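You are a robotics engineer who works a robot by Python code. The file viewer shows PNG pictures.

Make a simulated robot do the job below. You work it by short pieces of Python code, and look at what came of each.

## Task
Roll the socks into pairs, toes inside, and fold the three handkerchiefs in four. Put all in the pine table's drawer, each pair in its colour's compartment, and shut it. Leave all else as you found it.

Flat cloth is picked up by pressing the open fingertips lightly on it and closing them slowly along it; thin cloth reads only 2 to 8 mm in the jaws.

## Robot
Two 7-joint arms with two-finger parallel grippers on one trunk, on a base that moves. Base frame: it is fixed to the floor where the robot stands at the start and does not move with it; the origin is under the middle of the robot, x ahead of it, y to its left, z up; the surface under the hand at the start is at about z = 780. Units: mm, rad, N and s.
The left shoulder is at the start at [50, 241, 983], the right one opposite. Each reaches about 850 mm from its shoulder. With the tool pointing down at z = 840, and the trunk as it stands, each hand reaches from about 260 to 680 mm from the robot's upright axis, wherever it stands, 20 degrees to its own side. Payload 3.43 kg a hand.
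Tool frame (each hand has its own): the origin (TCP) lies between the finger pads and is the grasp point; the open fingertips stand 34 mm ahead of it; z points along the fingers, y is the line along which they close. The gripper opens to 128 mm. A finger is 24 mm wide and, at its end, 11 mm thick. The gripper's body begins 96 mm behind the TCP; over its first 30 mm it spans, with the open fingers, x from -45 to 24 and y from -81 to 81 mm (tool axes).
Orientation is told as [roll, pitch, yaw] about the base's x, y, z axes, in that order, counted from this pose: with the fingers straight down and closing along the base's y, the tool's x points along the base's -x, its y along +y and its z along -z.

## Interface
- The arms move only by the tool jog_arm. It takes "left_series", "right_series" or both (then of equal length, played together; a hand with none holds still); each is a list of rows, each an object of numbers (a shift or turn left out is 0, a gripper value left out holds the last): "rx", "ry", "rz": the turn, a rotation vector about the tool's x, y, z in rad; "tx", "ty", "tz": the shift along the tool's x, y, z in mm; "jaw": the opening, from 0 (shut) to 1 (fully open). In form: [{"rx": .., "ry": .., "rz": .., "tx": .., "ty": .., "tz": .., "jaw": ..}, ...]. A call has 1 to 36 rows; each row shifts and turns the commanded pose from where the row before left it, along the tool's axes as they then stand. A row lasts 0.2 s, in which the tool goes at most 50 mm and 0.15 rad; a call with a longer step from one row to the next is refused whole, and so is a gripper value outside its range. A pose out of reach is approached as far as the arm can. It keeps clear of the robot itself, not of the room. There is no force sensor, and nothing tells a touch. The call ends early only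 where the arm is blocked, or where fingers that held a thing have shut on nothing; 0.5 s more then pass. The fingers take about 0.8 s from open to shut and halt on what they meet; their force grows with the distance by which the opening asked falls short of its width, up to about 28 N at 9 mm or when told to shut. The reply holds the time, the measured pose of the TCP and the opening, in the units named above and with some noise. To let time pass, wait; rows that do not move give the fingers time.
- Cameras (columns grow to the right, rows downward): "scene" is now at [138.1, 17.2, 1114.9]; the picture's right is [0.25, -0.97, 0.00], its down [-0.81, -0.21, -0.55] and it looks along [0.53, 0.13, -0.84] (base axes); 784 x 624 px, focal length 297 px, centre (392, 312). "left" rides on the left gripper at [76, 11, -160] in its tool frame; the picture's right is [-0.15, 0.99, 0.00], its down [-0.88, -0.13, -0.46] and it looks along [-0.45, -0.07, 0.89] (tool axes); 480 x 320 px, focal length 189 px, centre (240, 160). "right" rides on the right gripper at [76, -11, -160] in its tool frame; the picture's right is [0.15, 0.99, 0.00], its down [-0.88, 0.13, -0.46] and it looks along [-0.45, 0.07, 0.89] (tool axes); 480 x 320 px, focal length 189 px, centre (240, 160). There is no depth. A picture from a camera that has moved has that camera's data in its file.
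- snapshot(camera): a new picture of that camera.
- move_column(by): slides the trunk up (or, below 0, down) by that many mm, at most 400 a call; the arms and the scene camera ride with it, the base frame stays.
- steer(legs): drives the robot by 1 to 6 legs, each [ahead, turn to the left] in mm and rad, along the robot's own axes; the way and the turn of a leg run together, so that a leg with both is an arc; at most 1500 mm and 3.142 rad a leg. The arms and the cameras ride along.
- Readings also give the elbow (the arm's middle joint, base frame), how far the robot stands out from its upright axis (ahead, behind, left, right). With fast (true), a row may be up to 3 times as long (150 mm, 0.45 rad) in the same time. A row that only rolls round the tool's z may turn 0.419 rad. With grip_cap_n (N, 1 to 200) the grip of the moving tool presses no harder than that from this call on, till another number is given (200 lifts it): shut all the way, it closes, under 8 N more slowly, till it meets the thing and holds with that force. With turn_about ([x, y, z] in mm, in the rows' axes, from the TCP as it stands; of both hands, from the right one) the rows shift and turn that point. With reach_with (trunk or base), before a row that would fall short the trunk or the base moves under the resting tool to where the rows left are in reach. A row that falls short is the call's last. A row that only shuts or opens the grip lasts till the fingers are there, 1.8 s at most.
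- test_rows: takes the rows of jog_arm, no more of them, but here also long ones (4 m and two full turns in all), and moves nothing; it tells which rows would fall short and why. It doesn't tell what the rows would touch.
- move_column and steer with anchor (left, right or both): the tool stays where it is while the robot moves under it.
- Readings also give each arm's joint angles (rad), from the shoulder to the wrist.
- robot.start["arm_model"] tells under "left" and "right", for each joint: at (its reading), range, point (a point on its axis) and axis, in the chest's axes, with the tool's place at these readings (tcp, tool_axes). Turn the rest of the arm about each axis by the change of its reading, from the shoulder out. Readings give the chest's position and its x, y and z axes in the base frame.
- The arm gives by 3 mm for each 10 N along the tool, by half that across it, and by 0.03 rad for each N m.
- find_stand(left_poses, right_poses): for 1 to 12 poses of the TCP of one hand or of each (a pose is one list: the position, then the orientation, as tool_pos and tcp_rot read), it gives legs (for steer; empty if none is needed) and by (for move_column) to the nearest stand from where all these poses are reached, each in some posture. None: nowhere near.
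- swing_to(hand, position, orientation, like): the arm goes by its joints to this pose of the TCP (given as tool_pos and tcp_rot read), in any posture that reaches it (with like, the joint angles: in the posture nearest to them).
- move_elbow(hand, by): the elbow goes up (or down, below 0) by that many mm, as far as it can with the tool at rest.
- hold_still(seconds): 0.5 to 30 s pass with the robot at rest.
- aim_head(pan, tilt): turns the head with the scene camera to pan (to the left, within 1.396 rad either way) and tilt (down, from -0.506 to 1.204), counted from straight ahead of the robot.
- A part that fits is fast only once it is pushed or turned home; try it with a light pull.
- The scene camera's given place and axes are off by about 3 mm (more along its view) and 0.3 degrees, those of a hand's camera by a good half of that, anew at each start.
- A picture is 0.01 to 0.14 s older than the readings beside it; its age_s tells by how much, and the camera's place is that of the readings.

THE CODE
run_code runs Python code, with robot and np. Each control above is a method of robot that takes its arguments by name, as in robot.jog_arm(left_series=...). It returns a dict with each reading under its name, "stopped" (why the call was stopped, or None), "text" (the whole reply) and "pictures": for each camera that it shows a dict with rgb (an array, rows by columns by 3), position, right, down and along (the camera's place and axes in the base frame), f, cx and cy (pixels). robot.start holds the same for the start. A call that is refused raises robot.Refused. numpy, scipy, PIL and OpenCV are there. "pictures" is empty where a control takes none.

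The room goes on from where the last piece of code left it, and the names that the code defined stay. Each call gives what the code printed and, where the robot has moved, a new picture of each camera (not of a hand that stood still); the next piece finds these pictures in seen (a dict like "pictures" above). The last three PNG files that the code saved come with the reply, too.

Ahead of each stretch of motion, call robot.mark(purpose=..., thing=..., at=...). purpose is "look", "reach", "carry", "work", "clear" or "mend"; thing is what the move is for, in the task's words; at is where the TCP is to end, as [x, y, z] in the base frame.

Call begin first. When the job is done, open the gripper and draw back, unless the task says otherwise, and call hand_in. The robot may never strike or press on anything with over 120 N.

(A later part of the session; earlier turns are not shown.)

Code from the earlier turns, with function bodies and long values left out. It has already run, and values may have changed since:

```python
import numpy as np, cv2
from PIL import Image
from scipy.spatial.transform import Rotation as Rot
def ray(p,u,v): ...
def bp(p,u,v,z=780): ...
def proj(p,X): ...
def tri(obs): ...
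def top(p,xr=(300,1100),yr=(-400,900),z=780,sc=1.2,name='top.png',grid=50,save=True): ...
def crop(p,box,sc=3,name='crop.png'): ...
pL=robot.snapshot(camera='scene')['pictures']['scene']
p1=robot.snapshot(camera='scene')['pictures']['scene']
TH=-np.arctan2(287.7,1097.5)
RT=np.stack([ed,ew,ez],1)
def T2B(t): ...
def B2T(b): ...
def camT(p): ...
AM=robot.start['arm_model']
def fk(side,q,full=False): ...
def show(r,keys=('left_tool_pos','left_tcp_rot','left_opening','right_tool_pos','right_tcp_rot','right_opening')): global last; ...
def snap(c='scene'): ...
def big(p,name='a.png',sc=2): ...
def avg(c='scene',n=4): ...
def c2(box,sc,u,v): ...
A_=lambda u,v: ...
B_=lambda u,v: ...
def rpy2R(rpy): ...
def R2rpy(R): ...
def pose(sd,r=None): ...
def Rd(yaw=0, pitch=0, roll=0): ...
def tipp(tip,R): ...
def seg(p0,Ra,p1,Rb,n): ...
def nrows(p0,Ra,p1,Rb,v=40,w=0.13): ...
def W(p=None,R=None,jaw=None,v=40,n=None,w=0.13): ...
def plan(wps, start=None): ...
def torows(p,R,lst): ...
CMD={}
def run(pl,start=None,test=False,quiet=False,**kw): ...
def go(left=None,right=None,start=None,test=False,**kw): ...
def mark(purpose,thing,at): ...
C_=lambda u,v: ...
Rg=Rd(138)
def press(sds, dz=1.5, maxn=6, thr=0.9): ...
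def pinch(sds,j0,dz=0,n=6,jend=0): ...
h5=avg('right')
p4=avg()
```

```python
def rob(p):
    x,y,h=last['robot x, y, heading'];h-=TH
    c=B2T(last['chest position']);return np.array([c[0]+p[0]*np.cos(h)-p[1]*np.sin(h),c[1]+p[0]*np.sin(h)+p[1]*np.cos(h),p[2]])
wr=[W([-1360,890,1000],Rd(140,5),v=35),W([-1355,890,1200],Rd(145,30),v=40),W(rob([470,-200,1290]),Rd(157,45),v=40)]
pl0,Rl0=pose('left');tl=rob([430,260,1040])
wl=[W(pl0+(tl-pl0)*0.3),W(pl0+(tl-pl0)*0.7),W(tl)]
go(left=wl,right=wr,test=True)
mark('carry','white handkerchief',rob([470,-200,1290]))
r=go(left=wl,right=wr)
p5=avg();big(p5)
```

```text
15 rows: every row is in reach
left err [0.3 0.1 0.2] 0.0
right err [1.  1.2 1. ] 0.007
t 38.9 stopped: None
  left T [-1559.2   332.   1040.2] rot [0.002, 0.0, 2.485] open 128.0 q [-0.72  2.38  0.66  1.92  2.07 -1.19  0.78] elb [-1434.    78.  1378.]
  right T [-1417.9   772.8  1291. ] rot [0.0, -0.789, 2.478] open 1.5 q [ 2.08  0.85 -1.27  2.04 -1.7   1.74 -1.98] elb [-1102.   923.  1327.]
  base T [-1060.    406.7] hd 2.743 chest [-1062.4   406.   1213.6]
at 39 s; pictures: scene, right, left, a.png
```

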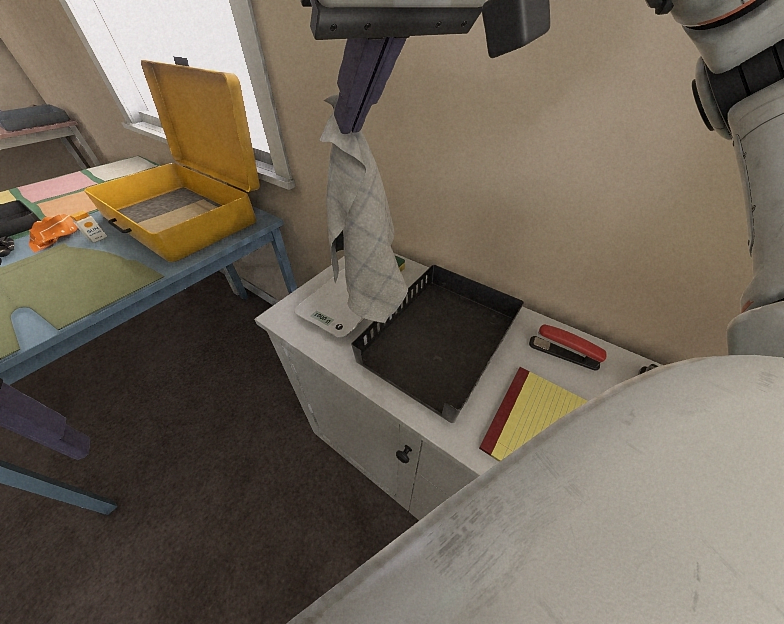

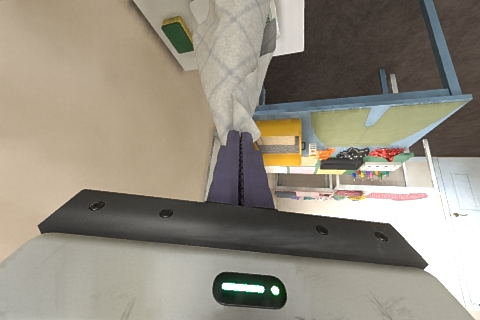

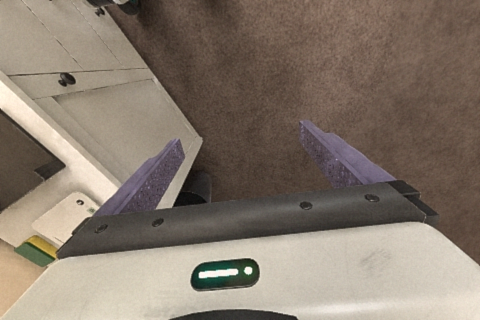

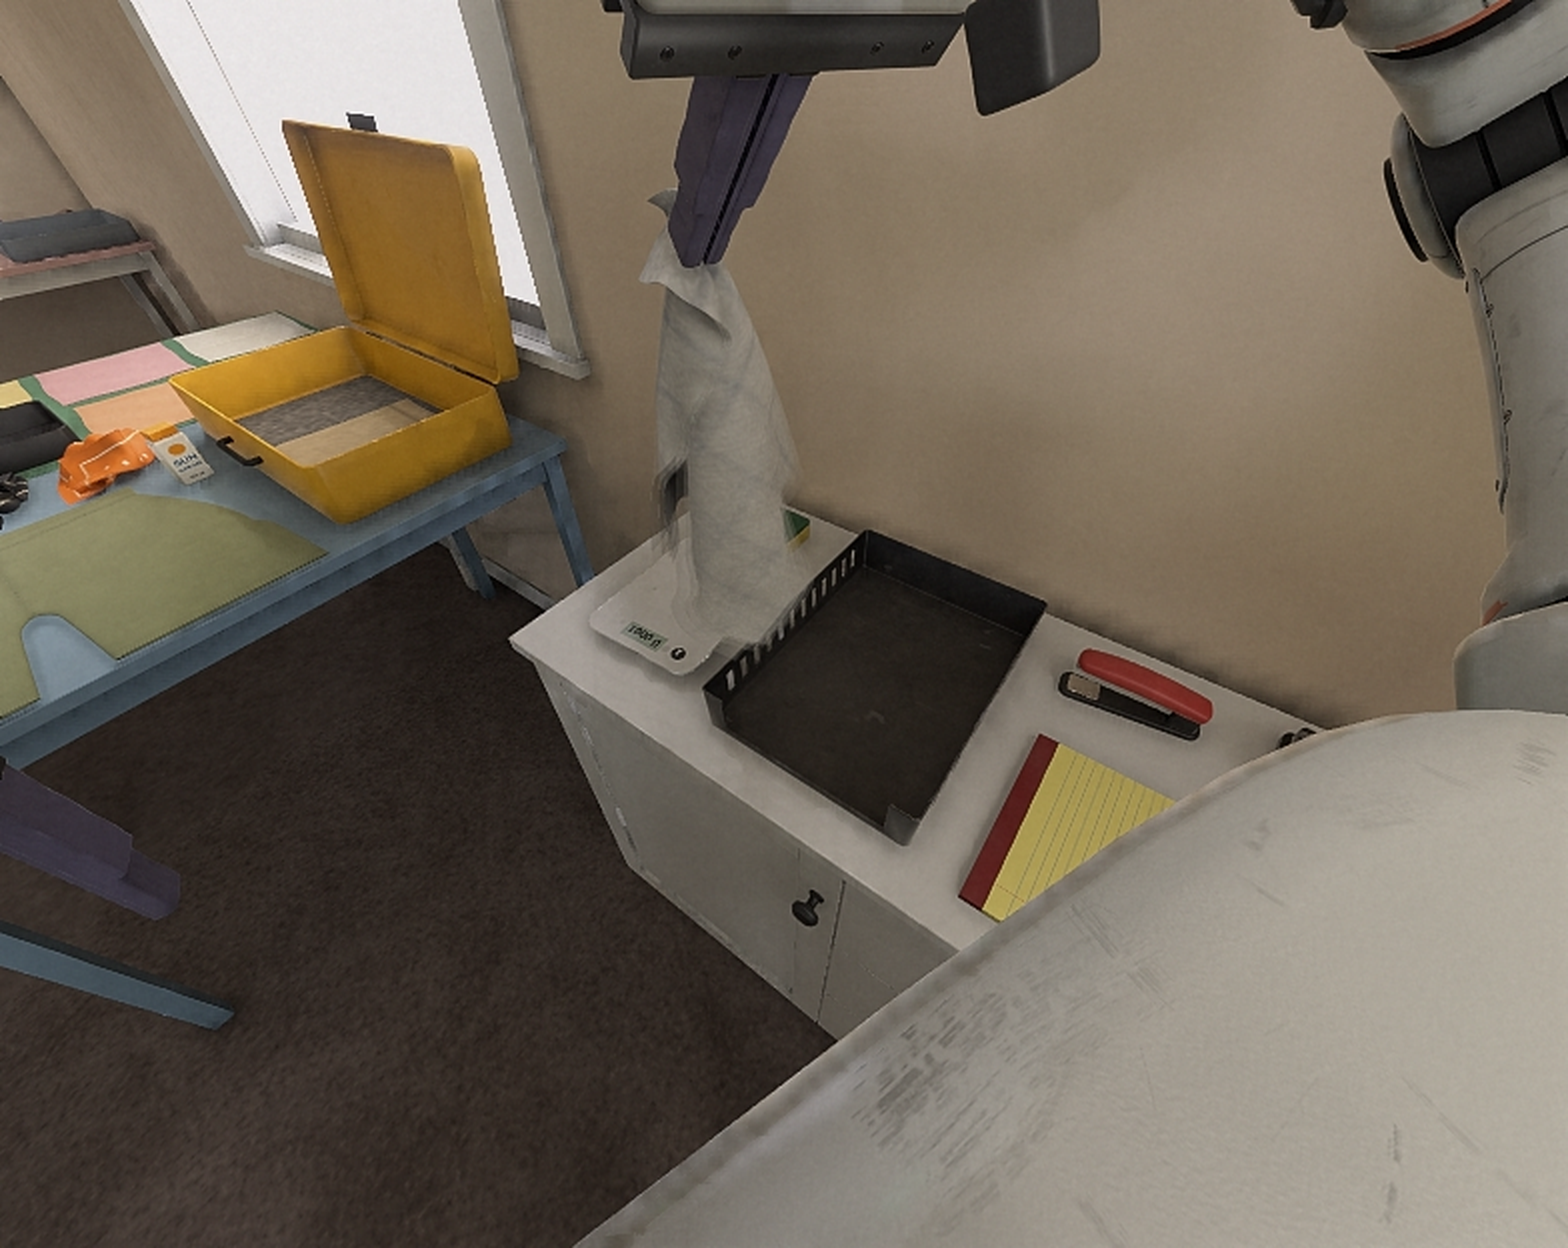

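```python
pp,RR=pose('right');tip=pp+34*RR[:,2];print(tip)
for L in (250,300,350,400): print(L,proj(p5,tip-[0,0,L]).round())
low=[L for L in range(100,500,5) if proj(p5,tip-[0,0,L])[1]>325][0];print('hang',low,'bottom z',tip[2]-low)
if tip[2]-low>890:
    mark('carry','white handkerchief',[200,900,900])
    r=robot.steer(legs=[[0,-2.743]])
    r=robot.aim_head(pan=0,tilt=0.8)
    show(r);p6=snap();big(p6)
```

```text
[-1440.06301437   782.37087619  1267.04511923]
250 [362. 291.]
300 [364. 311.]
350 [366. 328.]
400 [367. 344.]
hang 340 bottom z 927.0451192259566
t 47.3 stopped: None
  left T [-647.7  689.5 1040. ] rot [0.0, 0.0, -0.204] open 128.0 q [-0.72  2.38  0.66  1.91  2.07 -1.19  0.78] elb [-871.  863. 1378.]
  right T [-582.6  231.3 1291.1] rot [0.0, -0.787, -0.209] open 1.7 q [ 2.08  0.85 -1.27  2.04 -1.69  1.74 -1.99] elb [-801.  -42. 1327.]
  base T [-1064.    404.2] hd 0.055 chest [-1062.5   405.7  1213.6]
at 47 s; pictures: scene, right, left, a.png
```

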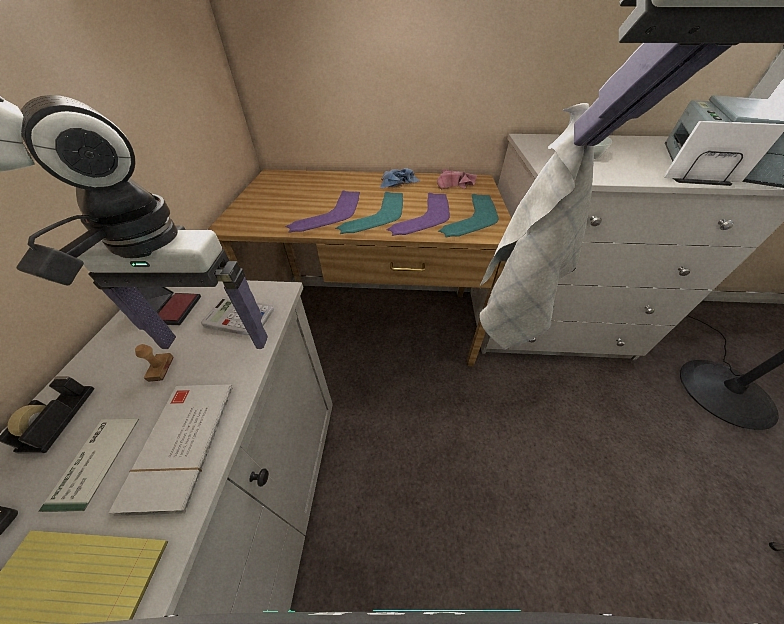

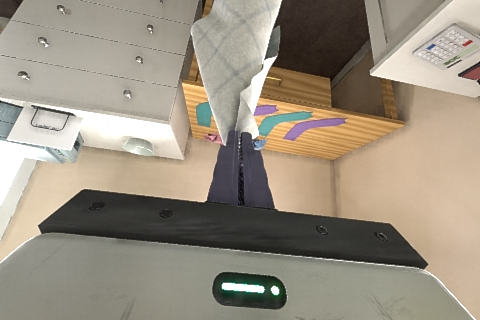

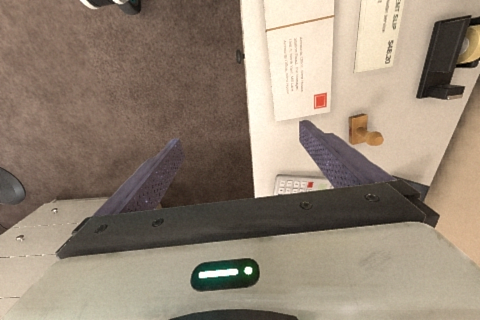

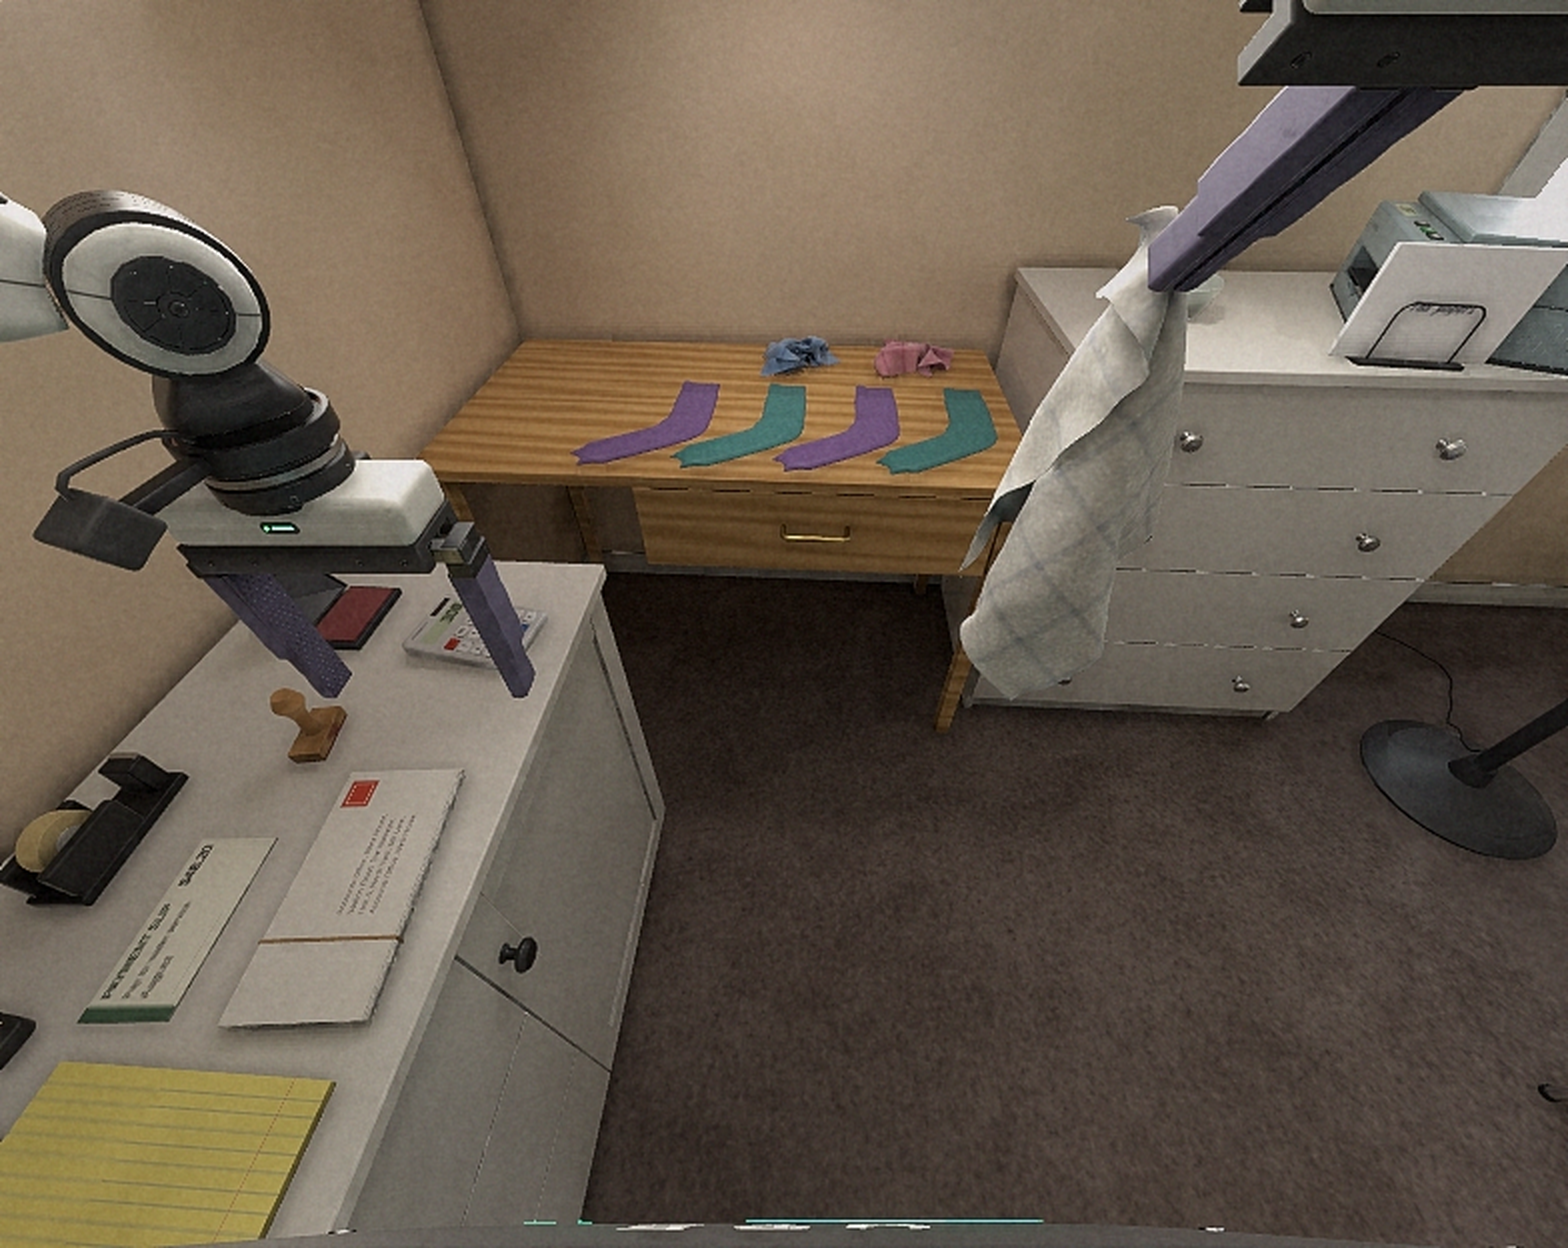

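```python
p1T=camT(p1)
top(p1T,xr=(-30,650),yr=(-30,1150),z=786,sc=1.4,name='a.png')
print(tri([(p1T,99.5,320),(camT(pL),459.5,276.5),(p6,206.5,235)]))
```

```text
(array([-4.58520131e-01,  1.13280570e+03,  7.87341175e+02]), [array([0.3, 1.3]), array([ 0.6, -0.2]), array([-0.6, -0.5])])
at 47 s; pictures: a.png
```

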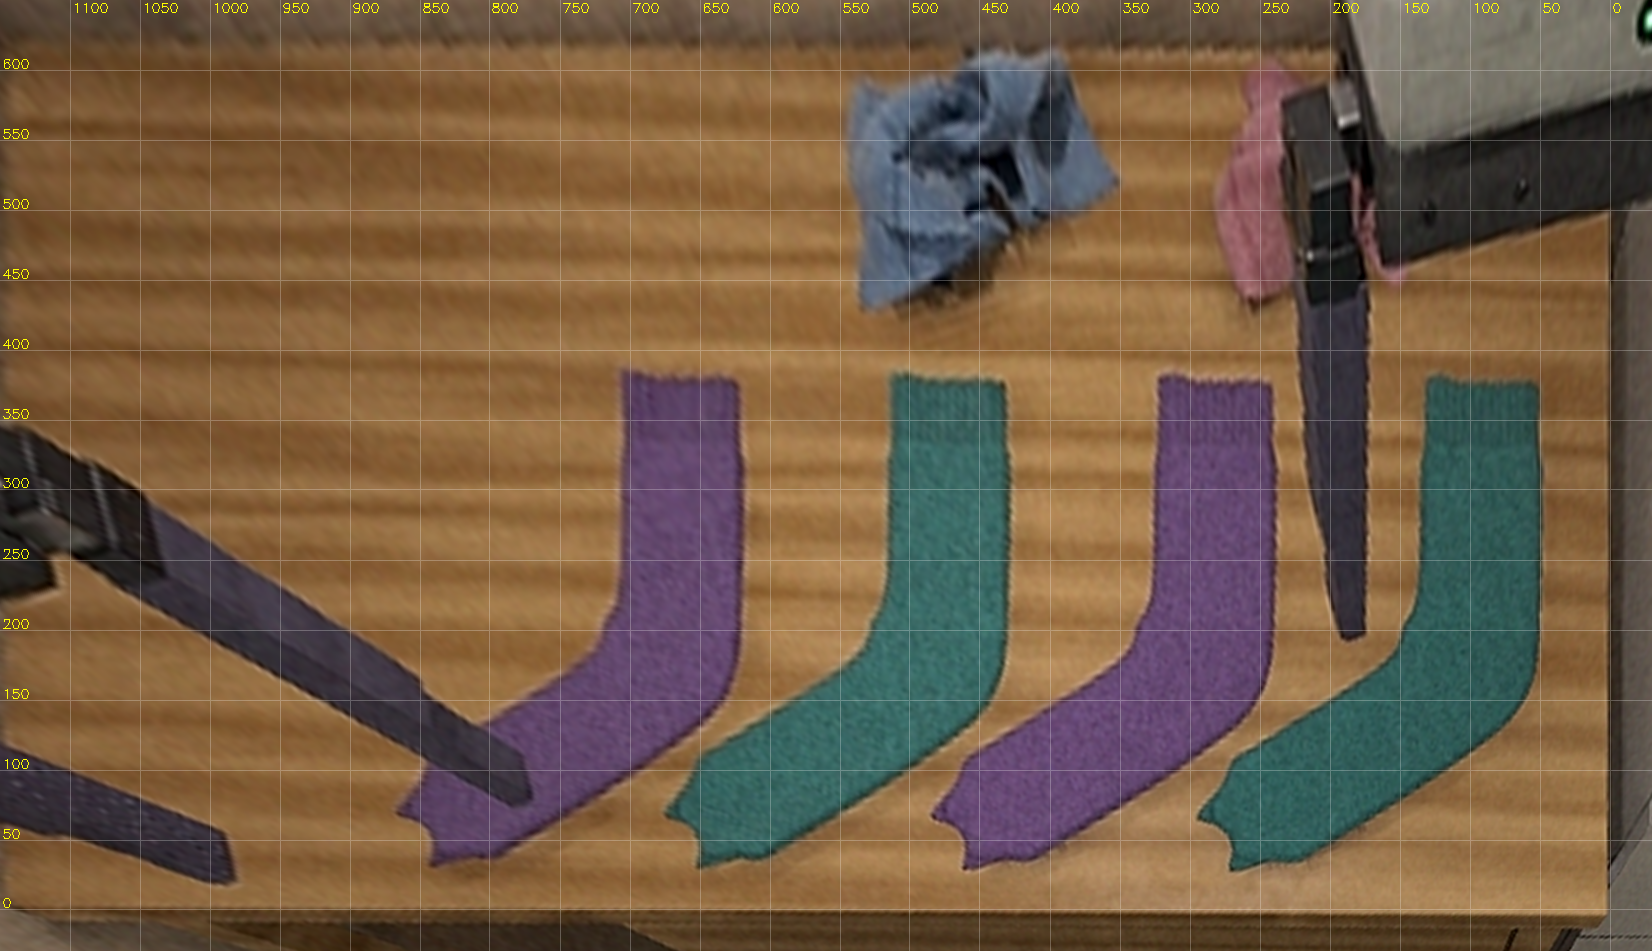

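```python
from scipy.optimize import fsolve, least_squares
def arc(s,a,t):
    x,y,h=s
    if abs(t)<1e-6: return (x+a*np.cos(h),y+a*np.sin(h),h)
    r=a/t;return (x+r*(np.sin(h+t)-np.sin(h)),y-r*(np.cos(h+t)-np.cos(h)),h+t)
def basepose():
    c=B2T(last['chest position']);ax=RT.T@np.array(last['chest axes'][0]);return (c[0],c[1],last['robot x, y, heading'][2]-TH)
s0=basepose();goal=(-270,420,0.52)
f=lambda v:np.array(arc(arc(s0,v[0],v[1]),300,goal[2]-s0[2]-v[1])[:2])-goal[:2]
v=fsolve(f,[500,-0.2]);legs=[[float(v[0]),float(v[1])],[300,float(goal[2]-s0[2]-v[1])]];print(legs,arc(s0,*legs[0]))
r=robot.steer(legs=legs);show(r)
p7=snap();big(p7)
```

```text
[[505.1742144283744, -0.24559704274783198], [300, 0.7102243839701912]] (np.float64(-559.7504181306106), np.float64(371.78594692615434), np.float64(-0.19022438397019112))
t 54.1 stopped: None
  left T [ -32.5  858.6 1039.9] rot [0.0, 0.0, 0.267] open 128.0 q [-0.72  2.38  0.66  1.91  2.07 -1.19  0.78] elb [-310.  913. 1378.]
  right T [ 233.2  480.1 1291.1] rot [0.0, -0.787, 0.26] open 1.5 q [ 2.08  0.85 -1.27  2.04 -1.69  1.74 -1.98] elb [ 163.  137. 1327.]
  base T [-274.5  416.8] hd 0.522 chest [-273.6  418.2 1213.6]
at 54 s; pictures: scene, right, left, a.png
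```

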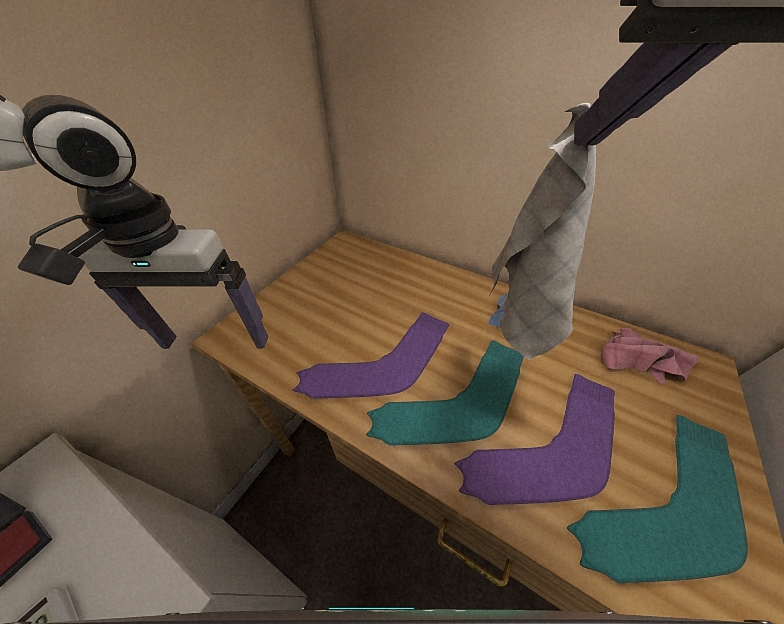

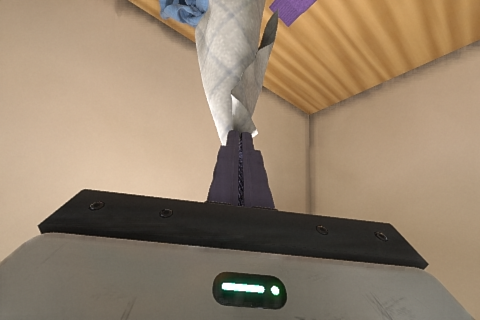

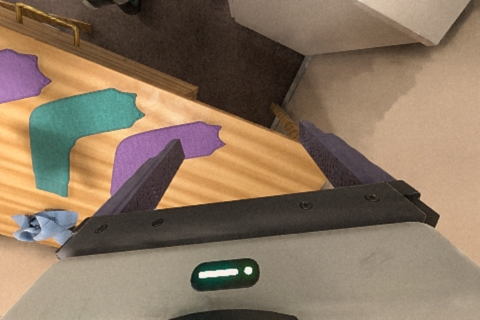

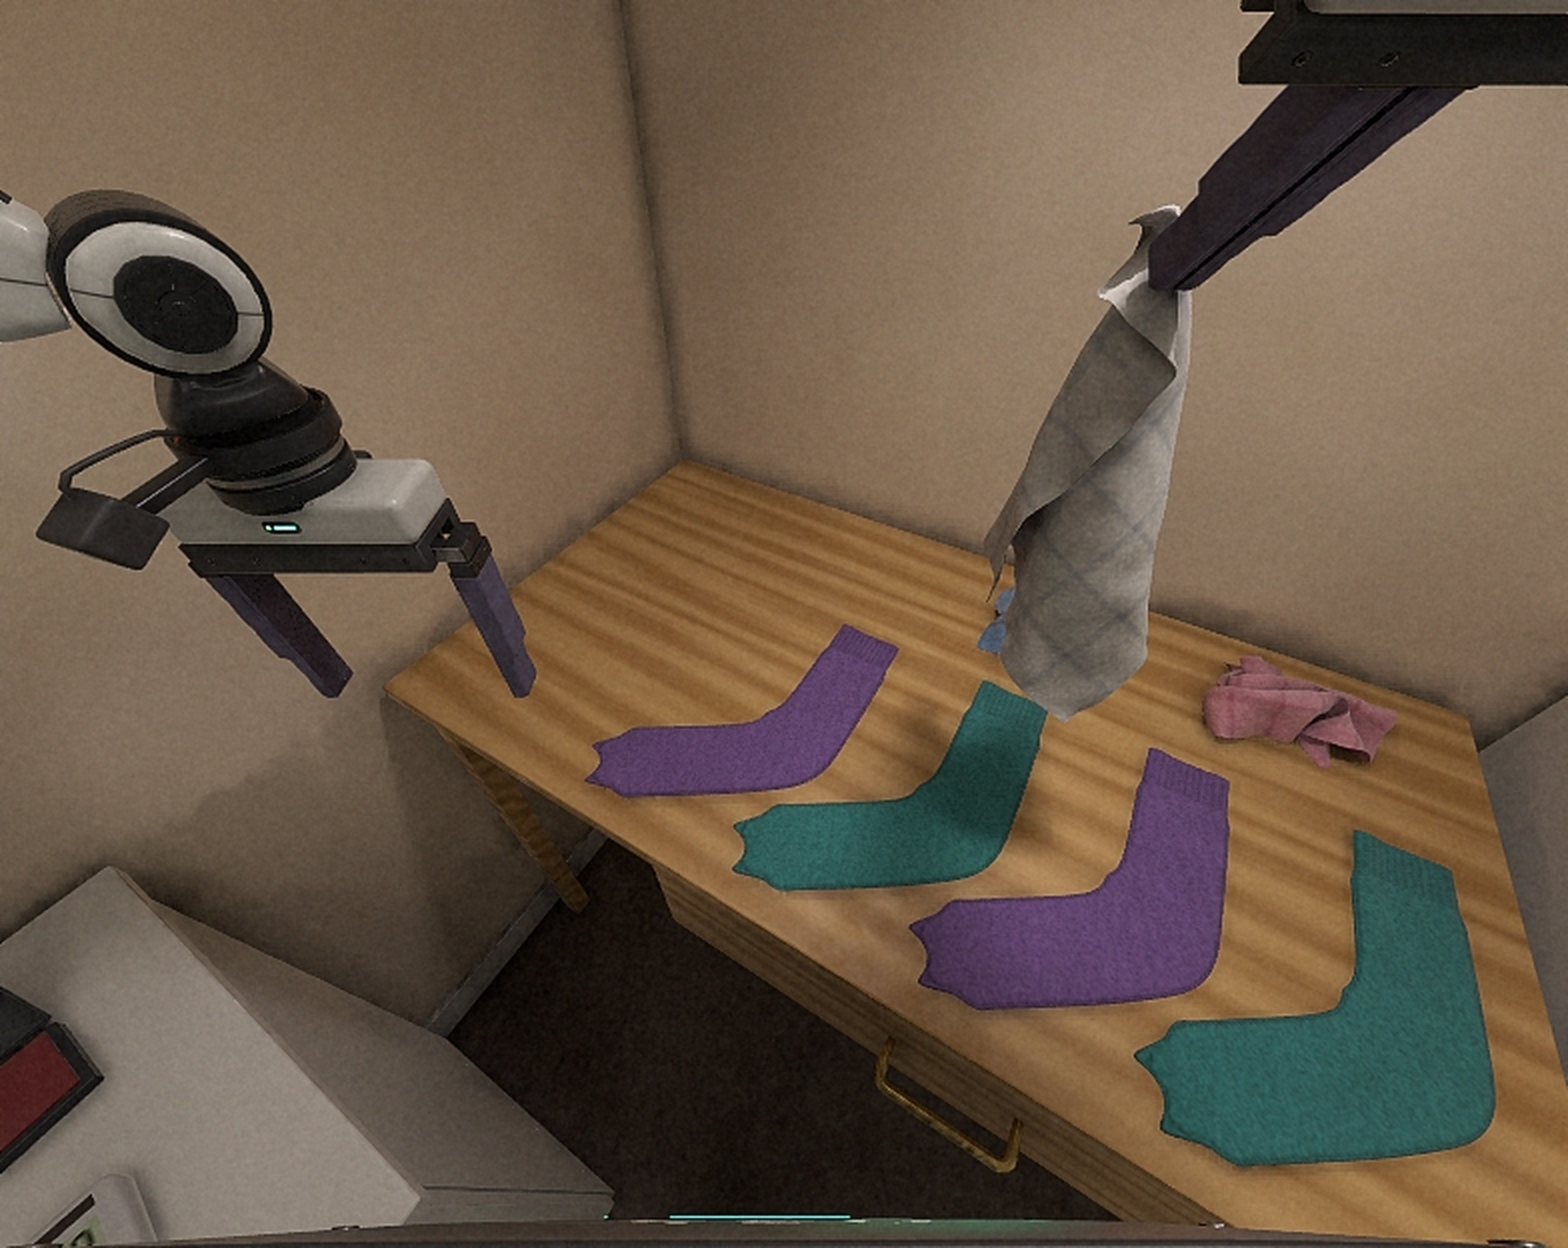

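```python
mark('carry','white handkerchief',[230,830,830])
r=robot.move_column(by=-105);show(r)
Ra=Rd(47,62);Rb=Rd(50,35)
wr=[W(tipp([350,680,1165],Rd(40,55)),Rd(40,55),v=45),W(tipp([455,830,1135],Ra),Ra,v=40),W(tipp([420,850,1030],Ra),Ra,v=30),W(tipp([310,850,880],Rd(50,45)),Rd(50,45),v=30),W(tipp([215,850,805],Rb),Rb,v=25)]
pl0,Rl0=pose('left');tl=np.array([-110,880,930.])
wl=[W(pl0+(tl-pl0)*0.5),W(tl),W(),W(),W()]
r=go(left=wl,right=wr,test=True)
```

```text
t 56.2 stopped: None
  left T [-32.2 858.4 935.7] rot [0.0, -0.002, 0.267] open 128.0 q [-0.72  2.38  0.66  1.92  2.07 -1.19  0.78] elb [-310.  913. 1274.]
  right T [ 233.1  480.1 1186.9] rot [0.0, -0.787, 0.26] open 1.5 q [ 2.08  0.85 -1.27  2.04 -1.7   1.74 -1.98] elb [ 163.  138. 1222.]
  base T [-274.2  417. ] hd 0.522 chest [-273.4  418.  1109.7]
25 rows: every row is in reach
at 56 s; pictures: scene, right, left
```

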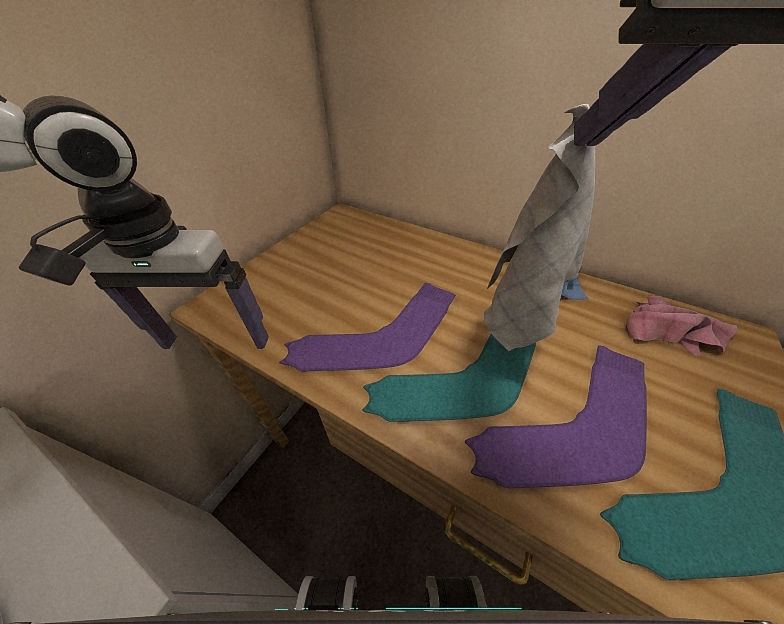

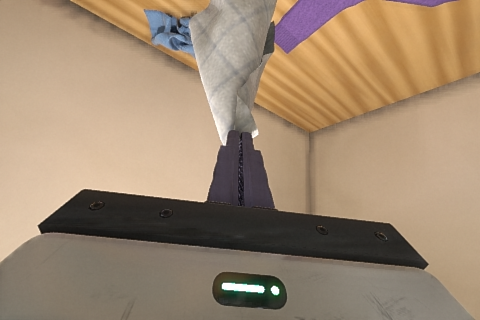

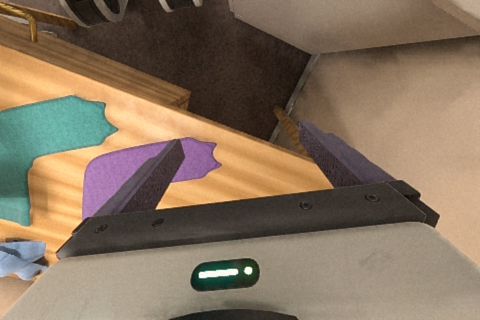

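```python
ps=snap();pl_=snap('left')
print('knees',tri([(ps,455,577),(pl_,92,25)]),tri([(ps,328,577),(pl_,181,7)]))
r=go(left=wl,right=wr)
p8=snap();big(p8)
```

```text
knees (array([-41.41509646, 396.60847638, 427.50570642]), [array([ 1.1, -3. ]), array([ 0.3, -2.1])]) (array([-175.66910667,  626.18028585,  425.84169447]), [array([ 1.2, -1.7]), array([ 0.4, -1.4])])
left err [-0.3 -0.1 -0.6] 0.002
right err [ 0.9  0.  -0.7] 0.005
t 64.2 stopped: None
  left T [-110.3  879.9  929.4] rot [0.002, -0.002, 0.267] open 128.0 q [-0.51  2.11  0.5   2.11  1.94 -1.28  0.75] elb [-397.  927. 1246.]
  right T [203.4 835.1 832.2] rot [-0.003, -0.607, 0.616] open 1.5 q [ 1.42 -0.12 -1.63  1.01 -2.16  1.06 -2.2 ] elb [ 124.  434. 1061.]
  base T [-274.2  417. ] hd 0.522 chest [-273.3  418.  1108.3]
at 64 s; pictures: scene, right, left, a.png
```

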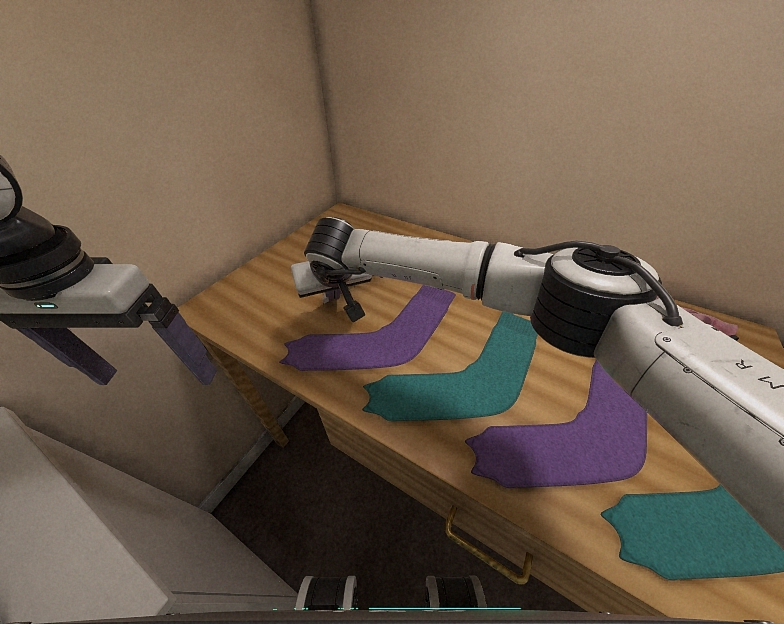

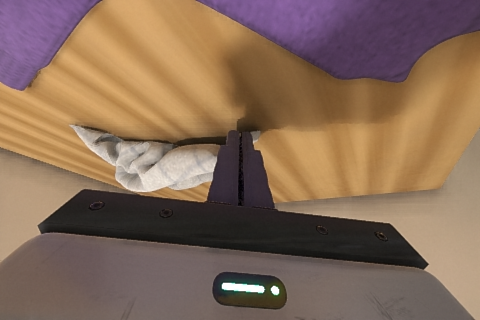

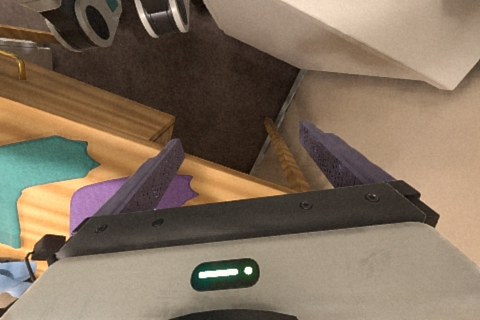

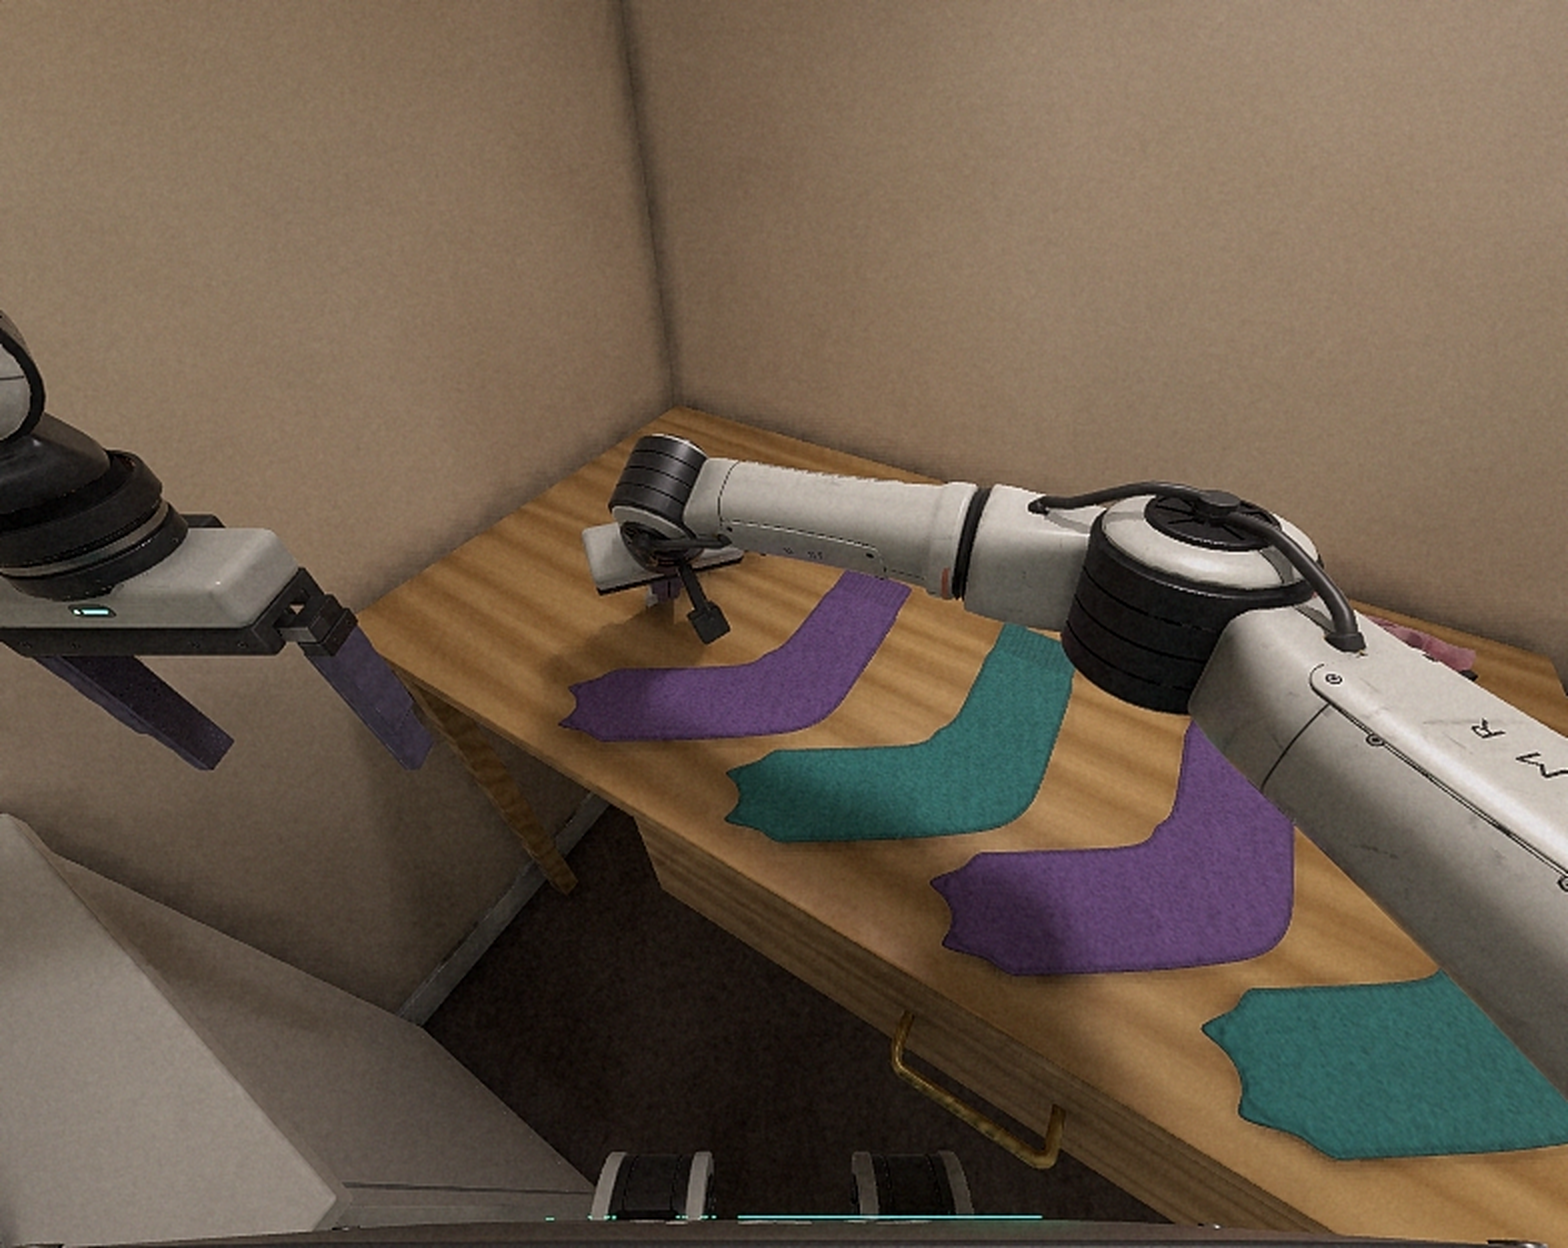

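```python
def chest(bp_=None,z=None):
    x,y,h=bp_ or basepose();z=z or last['chest position'][2]
    return np.array([x,y,z]),Rot.from_euler('z',h).as_matrix()
def ikstep(sd,q,p,R,ch,it=40,bias=0.03):
    c,Rc=ch;pt=Rc.T@(p-c);Rt=Rc.T@R;rg=np.array(AM[sd]['range']);mid=rg.mean(1);hw=(rg[:,1]-rg[:,0])/2
    q=np.array(q,float)
    for k in range(it):
        pos,Rq,pts,axs=fk(sd,q,True)
        e=np.r_[(pt-pos)/300,Rot.from_matrix(Rt@Rq.T).as_rotvec()]
        if k>2 and np.linalg.norm(e)<1e-3: break
        J=np.vstack([np.cross(axs,pos-pts).T/300,axs.T])
        u=(q-mid)/hw;Wi=np.diag(np.clip(1-np.abs(u)**8,0.02,1))
        Jp=Wi@J.T@np.linalg.inv(J@Wi@J.T+1e-4*np.eye(6))
        dq=Jp@e+((np.eye(7)-Jp@J)@(-bias*u**5) if k<3 else 0)
        q=np.clip(q+dq*min(1,0.3/np.abs(dq).max()),rg[:,0],rg[:,1])
    pos,Rq,pts,axs=fk(sd,q,True)
    return q,np.linalg.norm(pt-pos),Rot.from_matrix(Rt@Rq.T).magnitude(),c+Rc@pts[3]
def sim(sd,poses,ch=None,q=None,st=None):
    ch=ch or chest();q=np.array(last[sd+'_joint angles']) if q is None else q;cur=st or pose(sd)
    for p,R in poses:
        worst=0
        for pk,Rk in seg(*cur,np.asarray(p,float),R,nrows(*cur,np.asarray(p,float),R,50,0.2)):
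            q,e,a,el=ikstep(sd,q,pk,Rk,ch);worst=max(worst,e+a*100)
        cur=(np.asarray(p,float),R);print('  ',np.round(p),'q',q.round(2),'bad %.1f'%worst,'elb',el.round())
    return q
def TP(tip,R): return (tipp(tip,R),R)
for ya,sg in((90,1),(-90,-1)):
    yf=ya-58
    print('yaw',ya)
    sim('right',[TP([345,662,786],Rd(ya,25*sg)),TP([300,200,950],Rd(ya,0)),TP([345,281,786],Rd(ya,0)),TP([60,450,786],Rd(yf,0,0)),TP([110,370,800],Rd(yf,0,40*sg)),TP([165,281,800],Rd(ya,0,-25*sg)),TP([330,281,800],Rd(ya,0,30*sg)),TP([330,471,800],Rd(ya,0,15*sg))])
print(Rd(90,0,30)[:,2],Rd(32,0,30)[:,2])
```

```text
yaw 90
   [345. 648. 817.] q [ 1.29  0.46 -1.29  1.01 -1.68  1.17 -3.  ] bad 108.5 elb [ 190.  269. 1034.]
   [300. 200. 984.] q [ 1.21  1.38 -0.79  1.74 -1.57  2.   -3.  ] bad 96.4 elb [ 104.    9. 1096.]
   [345. 281. 820.] q [ 1.58  1.18 -1.75  1.58 -1.57  1.4  -3.  ] bad 85.2 elb [ 147.   59. 1106.]
   [ 60. 450. 820.] q [ 1.67  0.72 -1.88  2.32 -1.68  1.34 -1.57] bad 49.9 elb [ 198.  192. 1127.]
   [122. 351. 826.] q [ 1.51  1.57 -1.87  2.14 -1.06  0.98 -2.9 ] bad 0.0 elb [  61.  -25. 1101.]
   [151. 281. 831.] q [ 1.5   1.53 -1.88  2.51 -2.35  1.49 -2.95] bad 84.2 elb [  71.  -19. 1100.]
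   [347. 281. 829.] q [ 1.27  0.81 -1.19  0.8  -1.57  2.   -3.  ] bad 121.0 elb [ 186.  160. 1049.]
   [339. 471. 833.] q [ 1.43  0.59 -1.46  0.93 -1.47  1.7  -3.  ] bad 111.9 elb [ 199.  232. 1072.]
yaw -90
   [345. 648. 817.] q [ 1.25  0.36 -1.17  0.97 -1.76  1.25 -0.54] bad 0.0 elb [ 182.  295. 1022.]
   [300. 200. 984.] q [ 1.53  1.42 -1.17  1.73 -1.52  1.93 -0.73] bad 0.0 elb [  99.    4. 1114.]
   [345. 281. 820.] q [ 1.27  1.18 -1.34  1.57 -1.68  1.52 -0.67] bad 0.0 elb [ 144.   58. 1072.]
   [ 60. 450. 820.] q [ 1.24  0.75 -1.44  2.32 -1.81  1.67  1.51] bad 0.0 elb [ 186.  178. 1032.]
   [122. 351. 826.] q [ 0.93  1.57 -1.29  2.14 -1.06  0.98  0.24] bad 0.0 elb [  61.  -25. 1101.]
   [151. 281. 831.] q [ 0.97  1.53 -1.34  2.51 -2.35  1.5   0.18] bad 83.7 elb [  69.  -20. 1094.]
   [347. 281. 829.] q [ 1.34  0.8  -1.36  0.76 -1.47  1.96 -1.07] bad 0.0 elb [ 189.  164. 1061.]
   [339. 471. 833.] q [ 1.4   0.53 -1.38  0.92 -1.54  1.73 -0.66] bad 0.0 elb [ 198.  249. 1066.]
[-5.00000000e-01  1.11022302e-16 -8.66025404e-01] [-0.26495963  0.42402405 -0.8660254 ]
at 64 s; pictures: none, as the robot has not moved
```

```python
uf=np.array([0.528,-0.849,0]);nf=np.array([0.849,0.528,0]);YF=np.degrees(np.arctan2(nf[1],nf[0]))
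LEG=dict(T2=91,P2=281,T1=471,P1=661.5)
def toe(k): return np.array([52,LEG[k]+182,0.])
def cuff(k): return np.array([378,LEG[k],0.])
top(p7,xr=(-30,650),yr=(-30,1150),z=786,sc=1.4,name='a.png')
mark('clear','white handkerchief',[200,820,900])
pr,Rr=pose('right')
r=go(right=[W(jaw=36,n=2),W(pr+[-5,-15,45],jaw=36,n=2)])
gT=toe('P1')+uf*36;gC=cuff('P1')-[32,0,0]
RL=Rd(YF);RRc=Rd(-90,-25)
mark('reach','purple sock',gC+[0,0,820])
wr=[W(tipp(gC+[-20,30,880],Rd(-55,-15)),Rd(-55,-15),38,w=0.148),W(tipp(gC+[0,0,815],RRc),RRc,38,w=0.148)]
wl=[W([20,840,905],RL,38),W(tipp(gT+[0,0,815],RL),RL,38)]
go(left=wl,right=wr,test=True)
r=go(left=wl,right=wr)
hl=avg('left');hr=avg('right')
def pair(a,b,box=(90,20,390,220),sc=2.7,name='b.png'):
    im=np.hstack([p['rgb'][box[1]:box[3],box[0]:box[2]] for p in(a,b)])
    Image.fromarray(im).resize((int(im.shape[1]*sc),int(im.shape[0]*sc)),Image.LANCZOS).save(name)
pair(hl,hr)
```

```text
right err [-0.8 -0.4 -0.4] 0.004
t 66.0 stopped: None
  left T [-110.4  880.   929.2] rot [0.0, 0.0, 0.267] open 128.0 q [-0.51  2.11  0.5   2.11  1.94 -1.28  0.75] elb [-397.  927. 1245.]
  right T [197.6 819.7 876.8] rot [-0.002, -0.611, 0.616] open 35.5 q [ 1.5  -0.05 -1.6   1.16 -2.13  1.15 -2.16] elb [ 140.  418. 1085.]
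  base T [-274.2  417. ] hd 0.522 chest [-273.4  418.  1108.2]
19 rows: left hand would fall short: row 18, 19 (row 18: joint 1, 2 at its end (1 is at the shoulder); short by 7.0 mm and 0.0 rad; another posture of the arm reaches the last pose; with reach_with the robot looks for a place from which the rows are in reach)
right hand would fall short: row 13, 14 (row 13: the arm is stretched; short by 9.0 mm and 0.087 rad; another posture of the arm reaches the last pose; with reach_with the robot looks for a place from which the rows are in reach)
left err [-60.6  29.7  58. ] 0.003
right err [-31.8  52.6  62.6] 0.846
t 69.1 stopped: None
  left T [ 10.4 842.7 907. ] rot [0.0, 0.002, 0.298] open 38.1 q [-0.89  2.49  0.76  1.8   2.04 -1.15  0.86] elb [-259.  909. 1258.]
  right T [314.2 699.8 908.4] rot [0.087, 0.178, -0.997] open 38.6 q [ 1.6  -0.18 -1.25  0.13 -1.7   1.55 -1.56] elb [ 115.  448. 1125.]
  base T [-274.2  417. ] hd 0.522 chest [-273.6  418.1 1109.5]
at 69 s; pictures: scene, right, left, a.png, b.png
```

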